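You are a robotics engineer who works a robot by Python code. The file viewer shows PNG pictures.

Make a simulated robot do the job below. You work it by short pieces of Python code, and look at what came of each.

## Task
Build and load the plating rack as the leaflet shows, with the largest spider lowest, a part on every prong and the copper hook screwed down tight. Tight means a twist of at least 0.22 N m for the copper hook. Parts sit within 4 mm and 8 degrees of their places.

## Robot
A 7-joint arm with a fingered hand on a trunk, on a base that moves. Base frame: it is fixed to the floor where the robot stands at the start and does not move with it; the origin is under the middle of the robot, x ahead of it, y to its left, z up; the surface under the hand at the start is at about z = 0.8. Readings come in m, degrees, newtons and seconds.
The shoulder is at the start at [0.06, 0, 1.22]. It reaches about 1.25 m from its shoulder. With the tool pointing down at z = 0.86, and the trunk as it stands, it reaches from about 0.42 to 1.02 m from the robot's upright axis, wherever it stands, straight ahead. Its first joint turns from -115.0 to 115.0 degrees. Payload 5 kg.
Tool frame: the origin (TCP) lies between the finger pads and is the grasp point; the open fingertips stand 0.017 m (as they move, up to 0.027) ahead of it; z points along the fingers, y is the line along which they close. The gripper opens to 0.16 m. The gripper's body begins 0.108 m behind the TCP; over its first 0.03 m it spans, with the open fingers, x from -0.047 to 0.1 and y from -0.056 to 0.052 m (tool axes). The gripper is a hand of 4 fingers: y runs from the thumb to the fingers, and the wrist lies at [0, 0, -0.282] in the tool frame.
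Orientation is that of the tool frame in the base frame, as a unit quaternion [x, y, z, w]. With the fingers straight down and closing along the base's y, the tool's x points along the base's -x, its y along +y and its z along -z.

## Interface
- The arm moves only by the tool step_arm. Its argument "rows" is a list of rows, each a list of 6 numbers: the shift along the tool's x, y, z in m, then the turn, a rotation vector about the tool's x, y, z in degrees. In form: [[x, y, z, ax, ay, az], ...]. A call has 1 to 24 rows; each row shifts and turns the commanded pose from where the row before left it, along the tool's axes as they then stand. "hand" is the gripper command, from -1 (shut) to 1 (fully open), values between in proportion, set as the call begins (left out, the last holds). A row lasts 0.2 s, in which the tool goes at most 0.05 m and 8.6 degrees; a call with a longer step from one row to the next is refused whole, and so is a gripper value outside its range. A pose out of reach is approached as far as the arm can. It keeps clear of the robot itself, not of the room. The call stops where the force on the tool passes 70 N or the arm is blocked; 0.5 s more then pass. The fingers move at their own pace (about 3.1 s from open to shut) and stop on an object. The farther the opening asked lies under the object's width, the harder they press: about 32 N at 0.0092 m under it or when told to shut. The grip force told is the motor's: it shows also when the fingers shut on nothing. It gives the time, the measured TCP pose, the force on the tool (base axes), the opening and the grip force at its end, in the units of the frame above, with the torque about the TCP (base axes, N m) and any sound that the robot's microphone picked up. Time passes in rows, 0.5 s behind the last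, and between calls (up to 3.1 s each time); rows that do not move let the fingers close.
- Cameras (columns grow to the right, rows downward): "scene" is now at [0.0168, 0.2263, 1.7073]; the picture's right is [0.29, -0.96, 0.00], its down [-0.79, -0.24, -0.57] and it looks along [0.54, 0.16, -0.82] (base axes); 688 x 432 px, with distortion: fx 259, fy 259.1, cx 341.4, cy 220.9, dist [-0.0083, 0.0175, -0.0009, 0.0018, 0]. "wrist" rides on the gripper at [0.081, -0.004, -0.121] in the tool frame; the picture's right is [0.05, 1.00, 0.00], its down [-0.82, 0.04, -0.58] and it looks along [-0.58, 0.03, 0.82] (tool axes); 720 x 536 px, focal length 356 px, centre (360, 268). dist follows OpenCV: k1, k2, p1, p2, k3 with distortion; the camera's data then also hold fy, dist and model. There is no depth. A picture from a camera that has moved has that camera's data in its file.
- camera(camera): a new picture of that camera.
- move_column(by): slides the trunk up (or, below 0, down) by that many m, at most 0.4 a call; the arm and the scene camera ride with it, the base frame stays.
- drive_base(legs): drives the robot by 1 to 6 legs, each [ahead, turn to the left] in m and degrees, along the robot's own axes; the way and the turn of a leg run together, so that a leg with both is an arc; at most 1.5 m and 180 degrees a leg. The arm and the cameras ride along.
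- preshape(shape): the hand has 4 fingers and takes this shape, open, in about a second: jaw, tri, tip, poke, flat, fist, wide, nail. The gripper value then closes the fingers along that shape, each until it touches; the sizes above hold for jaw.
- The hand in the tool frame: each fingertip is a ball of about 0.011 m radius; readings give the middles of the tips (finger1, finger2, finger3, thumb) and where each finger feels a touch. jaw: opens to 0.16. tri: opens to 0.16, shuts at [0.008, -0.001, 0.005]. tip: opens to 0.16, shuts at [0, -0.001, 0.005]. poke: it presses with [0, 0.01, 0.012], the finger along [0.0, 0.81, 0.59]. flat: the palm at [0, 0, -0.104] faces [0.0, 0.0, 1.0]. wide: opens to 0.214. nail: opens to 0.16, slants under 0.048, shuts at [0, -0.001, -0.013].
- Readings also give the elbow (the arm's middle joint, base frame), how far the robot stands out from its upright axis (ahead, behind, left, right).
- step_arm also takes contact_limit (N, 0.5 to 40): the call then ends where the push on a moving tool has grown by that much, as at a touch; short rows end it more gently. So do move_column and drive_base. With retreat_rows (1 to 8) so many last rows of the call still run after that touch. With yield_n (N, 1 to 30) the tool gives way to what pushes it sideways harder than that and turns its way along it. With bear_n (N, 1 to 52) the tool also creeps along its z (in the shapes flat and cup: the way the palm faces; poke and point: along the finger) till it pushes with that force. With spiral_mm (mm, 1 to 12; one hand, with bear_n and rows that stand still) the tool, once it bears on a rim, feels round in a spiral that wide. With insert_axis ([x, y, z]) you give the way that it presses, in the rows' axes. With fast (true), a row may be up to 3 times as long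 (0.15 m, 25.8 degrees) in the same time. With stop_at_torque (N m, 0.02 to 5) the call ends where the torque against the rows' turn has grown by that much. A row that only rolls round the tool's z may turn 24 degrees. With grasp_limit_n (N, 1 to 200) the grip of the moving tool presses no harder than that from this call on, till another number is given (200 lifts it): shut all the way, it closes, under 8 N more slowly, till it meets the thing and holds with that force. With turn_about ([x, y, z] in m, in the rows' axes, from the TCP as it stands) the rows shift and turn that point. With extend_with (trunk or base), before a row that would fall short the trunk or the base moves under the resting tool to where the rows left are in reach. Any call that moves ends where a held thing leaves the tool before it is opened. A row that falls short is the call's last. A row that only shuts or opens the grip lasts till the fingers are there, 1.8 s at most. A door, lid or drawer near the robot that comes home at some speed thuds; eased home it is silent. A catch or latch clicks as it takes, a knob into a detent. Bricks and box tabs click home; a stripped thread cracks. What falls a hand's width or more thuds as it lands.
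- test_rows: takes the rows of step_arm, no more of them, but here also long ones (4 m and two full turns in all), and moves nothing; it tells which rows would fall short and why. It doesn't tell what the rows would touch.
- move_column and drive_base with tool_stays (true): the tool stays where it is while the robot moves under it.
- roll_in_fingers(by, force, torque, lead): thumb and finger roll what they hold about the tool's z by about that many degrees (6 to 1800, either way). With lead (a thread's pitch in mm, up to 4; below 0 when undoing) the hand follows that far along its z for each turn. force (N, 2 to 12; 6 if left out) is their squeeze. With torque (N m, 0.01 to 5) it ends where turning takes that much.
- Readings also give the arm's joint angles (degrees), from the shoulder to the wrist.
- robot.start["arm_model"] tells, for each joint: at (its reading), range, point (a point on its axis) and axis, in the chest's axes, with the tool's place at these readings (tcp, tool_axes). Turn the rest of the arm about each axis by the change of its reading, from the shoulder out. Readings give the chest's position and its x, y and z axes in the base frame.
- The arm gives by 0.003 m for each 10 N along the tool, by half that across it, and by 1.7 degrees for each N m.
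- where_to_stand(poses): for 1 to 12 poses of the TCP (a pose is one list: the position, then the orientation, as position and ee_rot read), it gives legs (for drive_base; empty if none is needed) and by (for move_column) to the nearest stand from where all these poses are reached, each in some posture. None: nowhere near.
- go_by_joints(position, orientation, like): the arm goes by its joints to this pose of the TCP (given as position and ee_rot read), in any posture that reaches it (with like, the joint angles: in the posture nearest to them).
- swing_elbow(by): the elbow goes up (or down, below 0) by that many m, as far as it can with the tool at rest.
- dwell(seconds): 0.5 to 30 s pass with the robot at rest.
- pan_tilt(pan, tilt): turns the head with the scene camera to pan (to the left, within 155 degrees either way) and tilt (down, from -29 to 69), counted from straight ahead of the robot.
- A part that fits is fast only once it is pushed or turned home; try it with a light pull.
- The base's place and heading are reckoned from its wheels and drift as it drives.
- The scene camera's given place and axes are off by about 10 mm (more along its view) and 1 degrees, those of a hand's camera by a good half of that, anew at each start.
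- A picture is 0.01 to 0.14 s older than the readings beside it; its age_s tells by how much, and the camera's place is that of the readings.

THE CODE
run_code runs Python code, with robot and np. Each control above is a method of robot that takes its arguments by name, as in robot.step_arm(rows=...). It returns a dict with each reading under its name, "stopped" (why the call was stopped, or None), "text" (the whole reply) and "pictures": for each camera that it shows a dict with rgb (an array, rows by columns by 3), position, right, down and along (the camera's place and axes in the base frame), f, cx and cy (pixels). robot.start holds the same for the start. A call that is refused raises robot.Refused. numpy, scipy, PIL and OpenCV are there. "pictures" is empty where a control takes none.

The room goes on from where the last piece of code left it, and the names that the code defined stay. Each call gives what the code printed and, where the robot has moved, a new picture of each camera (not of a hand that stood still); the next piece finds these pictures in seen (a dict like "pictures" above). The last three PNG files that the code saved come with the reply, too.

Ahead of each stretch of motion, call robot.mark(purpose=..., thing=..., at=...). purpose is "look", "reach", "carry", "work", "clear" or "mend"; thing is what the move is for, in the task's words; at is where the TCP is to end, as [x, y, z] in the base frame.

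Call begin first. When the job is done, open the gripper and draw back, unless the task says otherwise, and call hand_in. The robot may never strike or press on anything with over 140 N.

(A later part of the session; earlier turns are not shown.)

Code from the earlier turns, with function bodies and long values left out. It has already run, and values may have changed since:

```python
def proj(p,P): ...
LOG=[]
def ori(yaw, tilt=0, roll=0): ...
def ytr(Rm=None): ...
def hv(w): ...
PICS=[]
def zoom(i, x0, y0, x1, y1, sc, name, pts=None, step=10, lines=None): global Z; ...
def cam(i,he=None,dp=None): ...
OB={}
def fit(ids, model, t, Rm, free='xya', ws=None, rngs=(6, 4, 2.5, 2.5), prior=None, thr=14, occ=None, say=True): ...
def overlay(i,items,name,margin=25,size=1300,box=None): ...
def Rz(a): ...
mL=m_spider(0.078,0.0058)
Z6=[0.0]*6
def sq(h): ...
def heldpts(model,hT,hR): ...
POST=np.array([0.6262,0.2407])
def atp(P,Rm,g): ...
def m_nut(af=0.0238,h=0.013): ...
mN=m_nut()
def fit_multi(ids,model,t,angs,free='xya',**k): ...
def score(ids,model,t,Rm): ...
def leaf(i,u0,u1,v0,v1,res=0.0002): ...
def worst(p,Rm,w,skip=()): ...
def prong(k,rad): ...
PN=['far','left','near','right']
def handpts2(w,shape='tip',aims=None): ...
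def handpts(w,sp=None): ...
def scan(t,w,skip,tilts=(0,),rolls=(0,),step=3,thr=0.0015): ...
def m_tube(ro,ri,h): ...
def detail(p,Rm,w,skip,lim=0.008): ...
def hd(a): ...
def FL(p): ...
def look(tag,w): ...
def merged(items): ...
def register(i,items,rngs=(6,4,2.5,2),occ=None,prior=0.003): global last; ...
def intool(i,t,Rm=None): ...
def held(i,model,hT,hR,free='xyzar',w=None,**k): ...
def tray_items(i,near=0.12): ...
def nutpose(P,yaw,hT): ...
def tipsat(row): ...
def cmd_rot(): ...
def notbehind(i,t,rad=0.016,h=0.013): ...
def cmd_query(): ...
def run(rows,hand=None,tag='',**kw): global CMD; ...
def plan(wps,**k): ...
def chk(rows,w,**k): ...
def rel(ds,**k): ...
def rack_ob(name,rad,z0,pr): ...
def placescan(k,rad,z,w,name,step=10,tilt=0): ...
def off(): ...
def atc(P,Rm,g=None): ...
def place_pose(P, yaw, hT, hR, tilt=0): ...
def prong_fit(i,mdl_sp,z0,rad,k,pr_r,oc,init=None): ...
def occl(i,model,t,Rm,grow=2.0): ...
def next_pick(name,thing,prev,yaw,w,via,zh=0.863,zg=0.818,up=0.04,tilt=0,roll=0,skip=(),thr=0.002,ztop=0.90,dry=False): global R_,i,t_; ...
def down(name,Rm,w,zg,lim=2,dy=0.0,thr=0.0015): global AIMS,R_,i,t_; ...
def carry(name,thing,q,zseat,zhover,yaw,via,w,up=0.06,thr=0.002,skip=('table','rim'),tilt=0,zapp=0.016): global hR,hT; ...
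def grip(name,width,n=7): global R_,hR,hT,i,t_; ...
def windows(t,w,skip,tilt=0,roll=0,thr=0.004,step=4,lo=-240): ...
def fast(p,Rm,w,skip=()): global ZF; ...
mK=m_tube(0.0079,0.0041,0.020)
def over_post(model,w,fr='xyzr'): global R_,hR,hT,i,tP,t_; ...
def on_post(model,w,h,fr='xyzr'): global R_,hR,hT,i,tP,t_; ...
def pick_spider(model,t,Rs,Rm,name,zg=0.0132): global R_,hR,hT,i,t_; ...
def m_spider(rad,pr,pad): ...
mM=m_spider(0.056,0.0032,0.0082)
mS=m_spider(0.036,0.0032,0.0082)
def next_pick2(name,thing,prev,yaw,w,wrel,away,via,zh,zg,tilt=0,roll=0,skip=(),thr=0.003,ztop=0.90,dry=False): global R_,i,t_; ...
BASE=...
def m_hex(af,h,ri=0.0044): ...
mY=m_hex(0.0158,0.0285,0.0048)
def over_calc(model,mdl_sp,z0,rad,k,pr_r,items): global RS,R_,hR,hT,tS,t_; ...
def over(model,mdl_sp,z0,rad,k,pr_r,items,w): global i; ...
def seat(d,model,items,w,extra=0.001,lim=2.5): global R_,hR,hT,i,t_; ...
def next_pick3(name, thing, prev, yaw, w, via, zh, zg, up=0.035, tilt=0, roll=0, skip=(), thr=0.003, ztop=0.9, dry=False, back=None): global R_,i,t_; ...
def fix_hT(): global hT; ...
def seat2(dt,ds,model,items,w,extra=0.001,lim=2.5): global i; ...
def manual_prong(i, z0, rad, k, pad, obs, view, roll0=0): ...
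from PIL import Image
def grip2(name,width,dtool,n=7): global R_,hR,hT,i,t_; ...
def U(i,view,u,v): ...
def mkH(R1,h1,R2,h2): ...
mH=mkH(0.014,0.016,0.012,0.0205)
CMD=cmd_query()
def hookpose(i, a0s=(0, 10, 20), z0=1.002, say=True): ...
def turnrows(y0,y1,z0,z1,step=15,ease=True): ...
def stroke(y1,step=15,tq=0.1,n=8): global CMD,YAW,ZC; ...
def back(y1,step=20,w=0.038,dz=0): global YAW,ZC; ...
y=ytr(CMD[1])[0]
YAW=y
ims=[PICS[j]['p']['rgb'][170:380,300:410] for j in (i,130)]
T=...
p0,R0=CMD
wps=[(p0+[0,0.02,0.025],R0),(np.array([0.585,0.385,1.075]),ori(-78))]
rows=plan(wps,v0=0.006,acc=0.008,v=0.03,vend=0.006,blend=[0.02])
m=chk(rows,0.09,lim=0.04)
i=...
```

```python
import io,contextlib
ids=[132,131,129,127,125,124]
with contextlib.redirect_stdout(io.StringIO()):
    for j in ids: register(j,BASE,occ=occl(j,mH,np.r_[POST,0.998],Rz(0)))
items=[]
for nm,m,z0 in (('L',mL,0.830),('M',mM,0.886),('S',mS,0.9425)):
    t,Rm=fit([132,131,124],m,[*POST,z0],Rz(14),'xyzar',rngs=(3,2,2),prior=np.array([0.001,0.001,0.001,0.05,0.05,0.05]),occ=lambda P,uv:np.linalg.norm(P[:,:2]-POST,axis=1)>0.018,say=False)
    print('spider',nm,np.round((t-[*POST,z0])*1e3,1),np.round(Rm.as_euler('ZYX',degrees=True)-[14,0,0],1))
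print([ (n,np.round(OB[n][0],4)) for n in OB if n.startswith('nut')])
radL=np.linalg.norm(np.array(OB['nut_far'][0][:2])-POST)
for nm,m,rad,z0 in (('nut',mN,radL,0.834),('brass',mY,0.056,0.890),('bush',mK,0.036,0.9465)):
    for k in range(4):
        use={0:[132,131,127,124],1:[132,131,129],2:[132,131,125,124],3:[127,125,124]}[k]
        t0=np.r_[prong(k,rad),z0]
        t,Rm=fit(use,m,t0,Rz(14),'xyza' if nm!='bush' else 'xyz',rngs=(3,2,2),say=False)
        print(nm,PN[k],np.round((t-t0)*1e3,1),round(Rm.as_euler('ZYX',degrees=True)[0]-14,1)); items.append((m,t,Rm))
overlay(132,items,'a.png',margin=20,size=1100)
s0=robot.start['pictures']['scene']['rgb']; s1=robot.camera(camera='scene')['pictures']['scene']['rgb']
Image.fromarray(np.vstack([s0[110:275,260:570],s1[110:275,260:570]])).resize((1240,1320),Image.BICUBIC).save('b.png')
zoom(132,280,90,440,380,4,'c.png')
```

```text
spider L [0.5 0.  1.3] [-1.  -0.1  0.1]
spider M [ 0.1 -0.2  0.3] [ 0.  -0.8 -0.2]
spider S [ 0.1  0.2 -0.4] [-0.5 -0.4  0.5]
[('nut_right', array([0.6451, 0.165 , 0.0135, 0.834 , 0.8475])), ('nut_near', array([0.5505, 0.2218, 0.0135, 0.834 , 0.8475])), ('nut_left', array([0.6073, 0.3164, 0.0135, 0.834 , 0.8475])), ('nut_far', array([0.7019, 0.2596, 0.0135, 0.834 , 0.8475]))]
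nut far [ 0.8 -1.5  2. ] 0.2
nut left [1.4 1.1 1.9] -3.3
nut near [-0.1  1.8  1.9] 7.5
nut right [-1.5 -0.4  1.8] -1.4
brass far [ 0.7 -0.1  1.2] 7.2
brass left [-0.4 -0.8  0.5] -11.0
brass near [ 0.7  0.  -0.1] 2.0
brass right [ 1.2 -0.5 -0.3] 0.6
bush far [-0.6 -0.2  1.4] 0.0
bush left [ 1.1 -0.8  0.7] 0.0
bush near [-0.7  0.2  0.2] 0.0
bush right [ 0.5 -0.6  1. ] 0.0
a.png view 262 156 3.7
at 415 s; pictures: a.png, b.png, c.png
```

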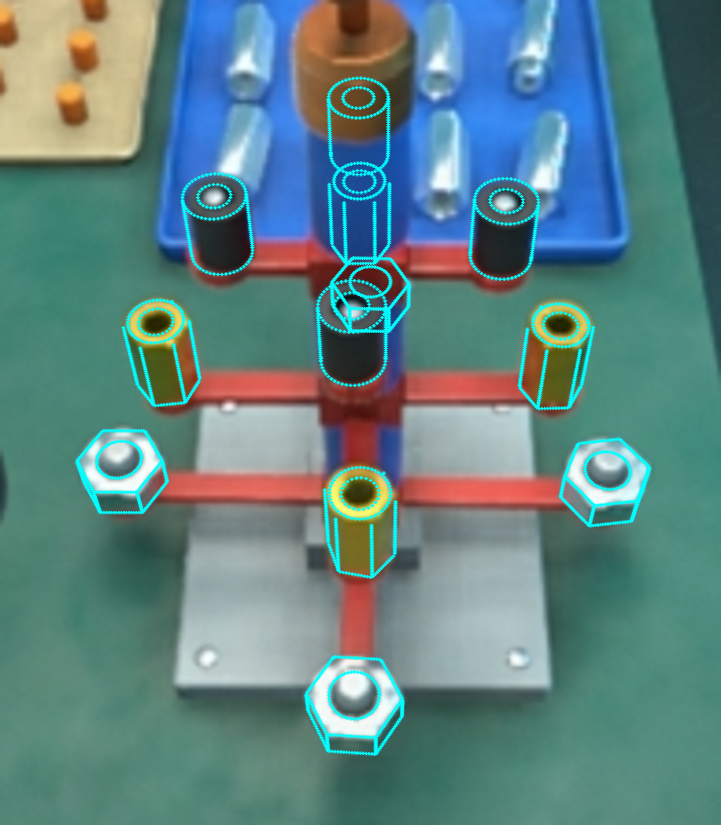

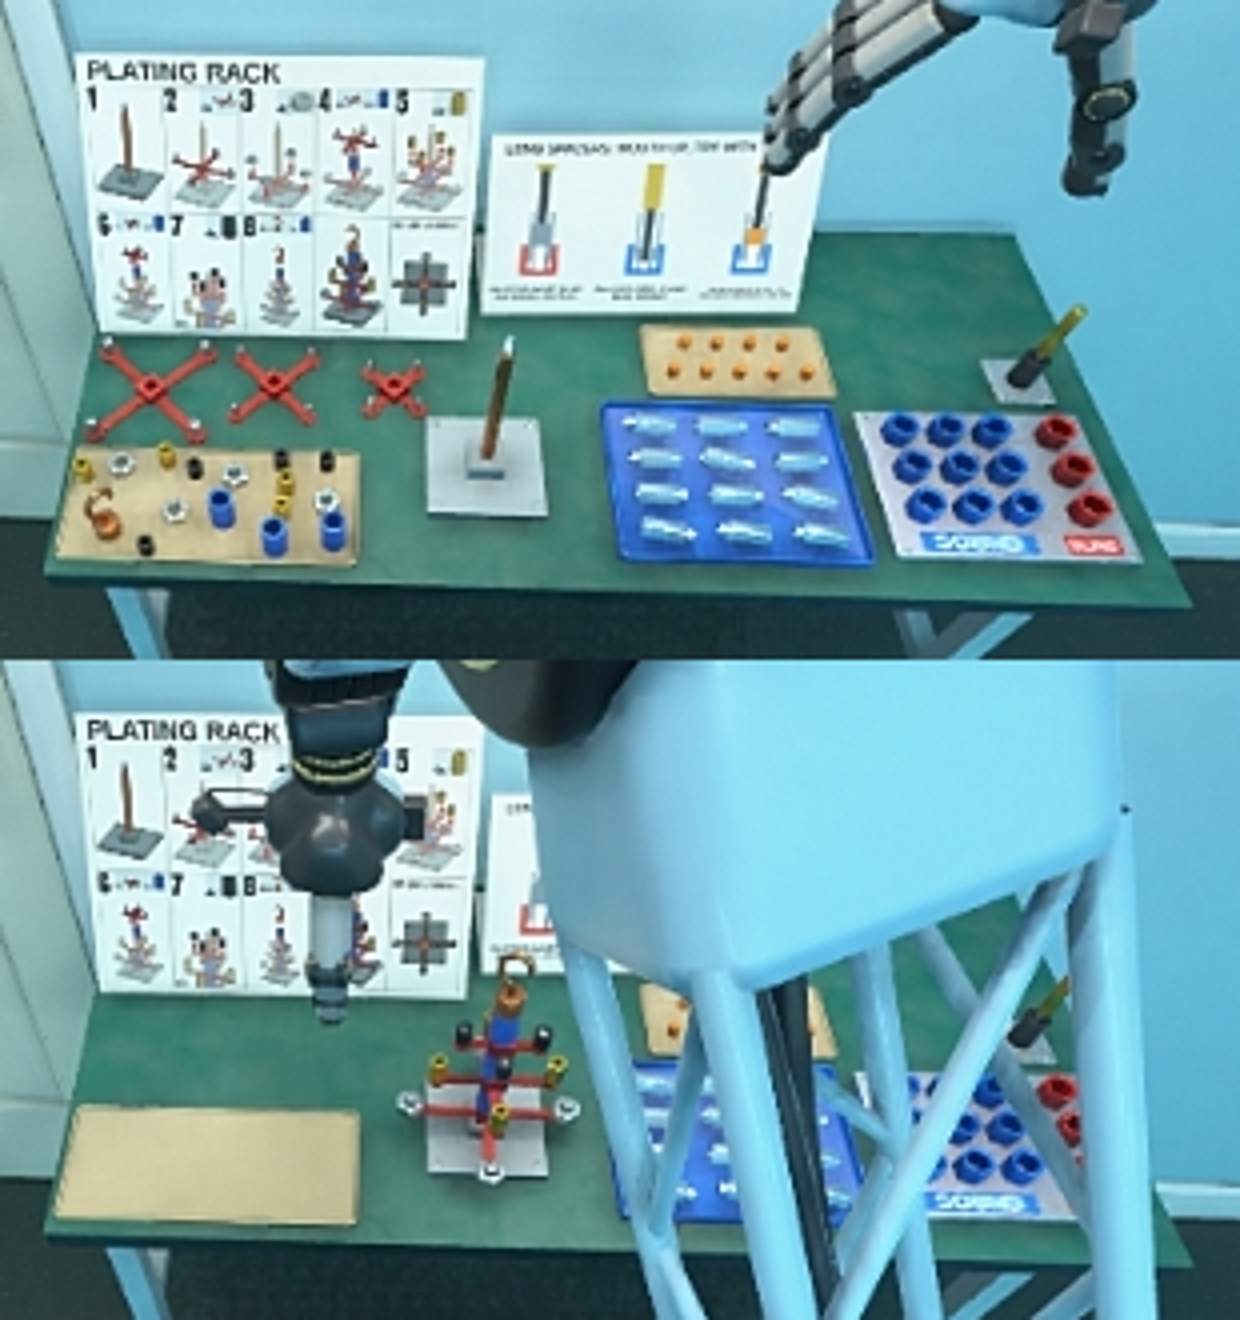

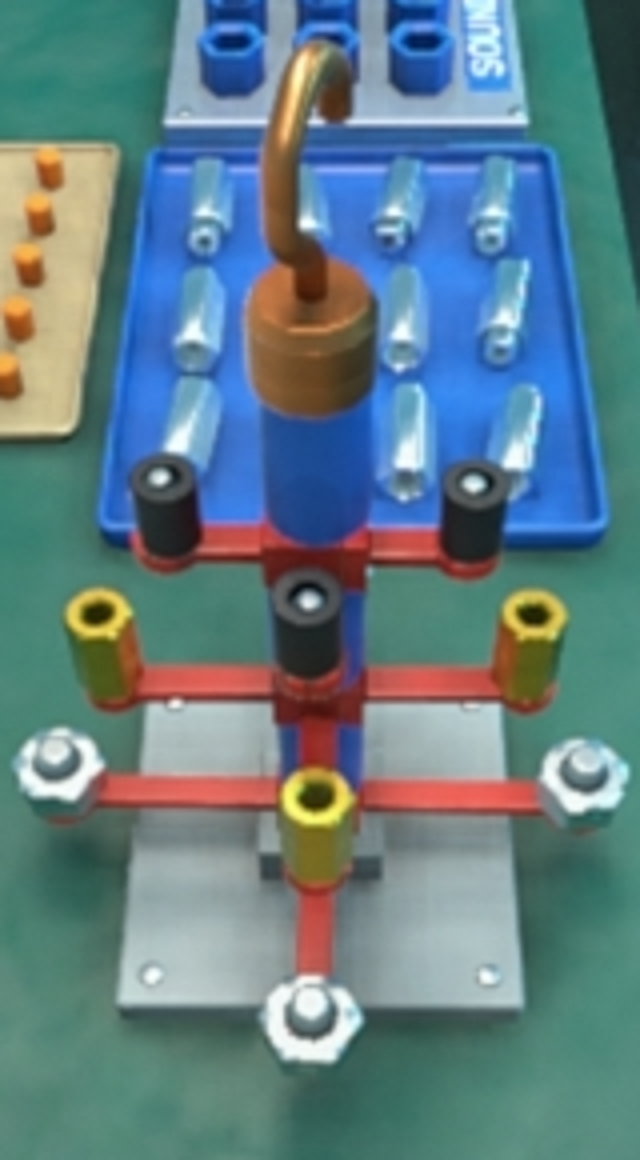

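```python
tiles=[]
for k,j in ((1,129),(1,131),(0,121),(2,120),(3,124)):
    c=cam(j); q=np.r_[prong(k,0.056),0.9175]
    g=np.linspace(-0.016,0.016,256); e1=Rz(14).apply([1,0,0]); e2=Rz(14).apply([0,1,0])
    P=(q+g[None,:,None]*e1-g[:,None,None]*e2).reshape(-1,3); uv=proj(c,P).reshape(256,256,2).astype('float32')
    import cv2
    im=cv2.remap(PICS[j]['p']['rgb'],uv[...,0],uv[...,1],cv2.INTER_CUBIC)
    tiles.append(im)
Image.fromarray(np.hstack(tiles)).save('a.png')
```

```text
at 415 s; pictures: a.png
```

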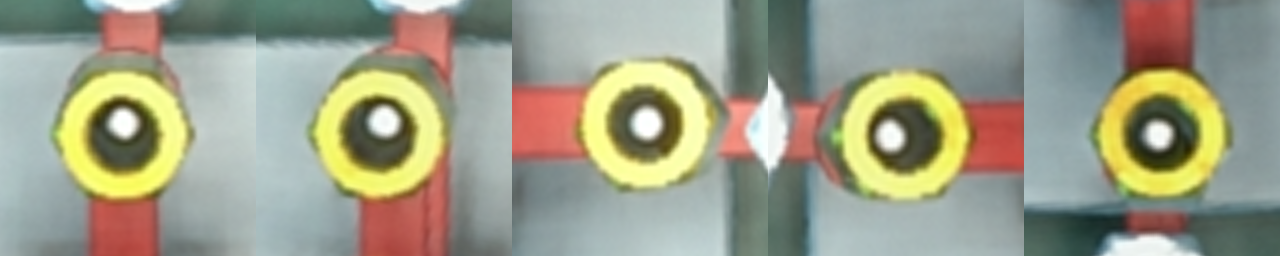

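Request:
hand_in()

```text
Handed in.
```

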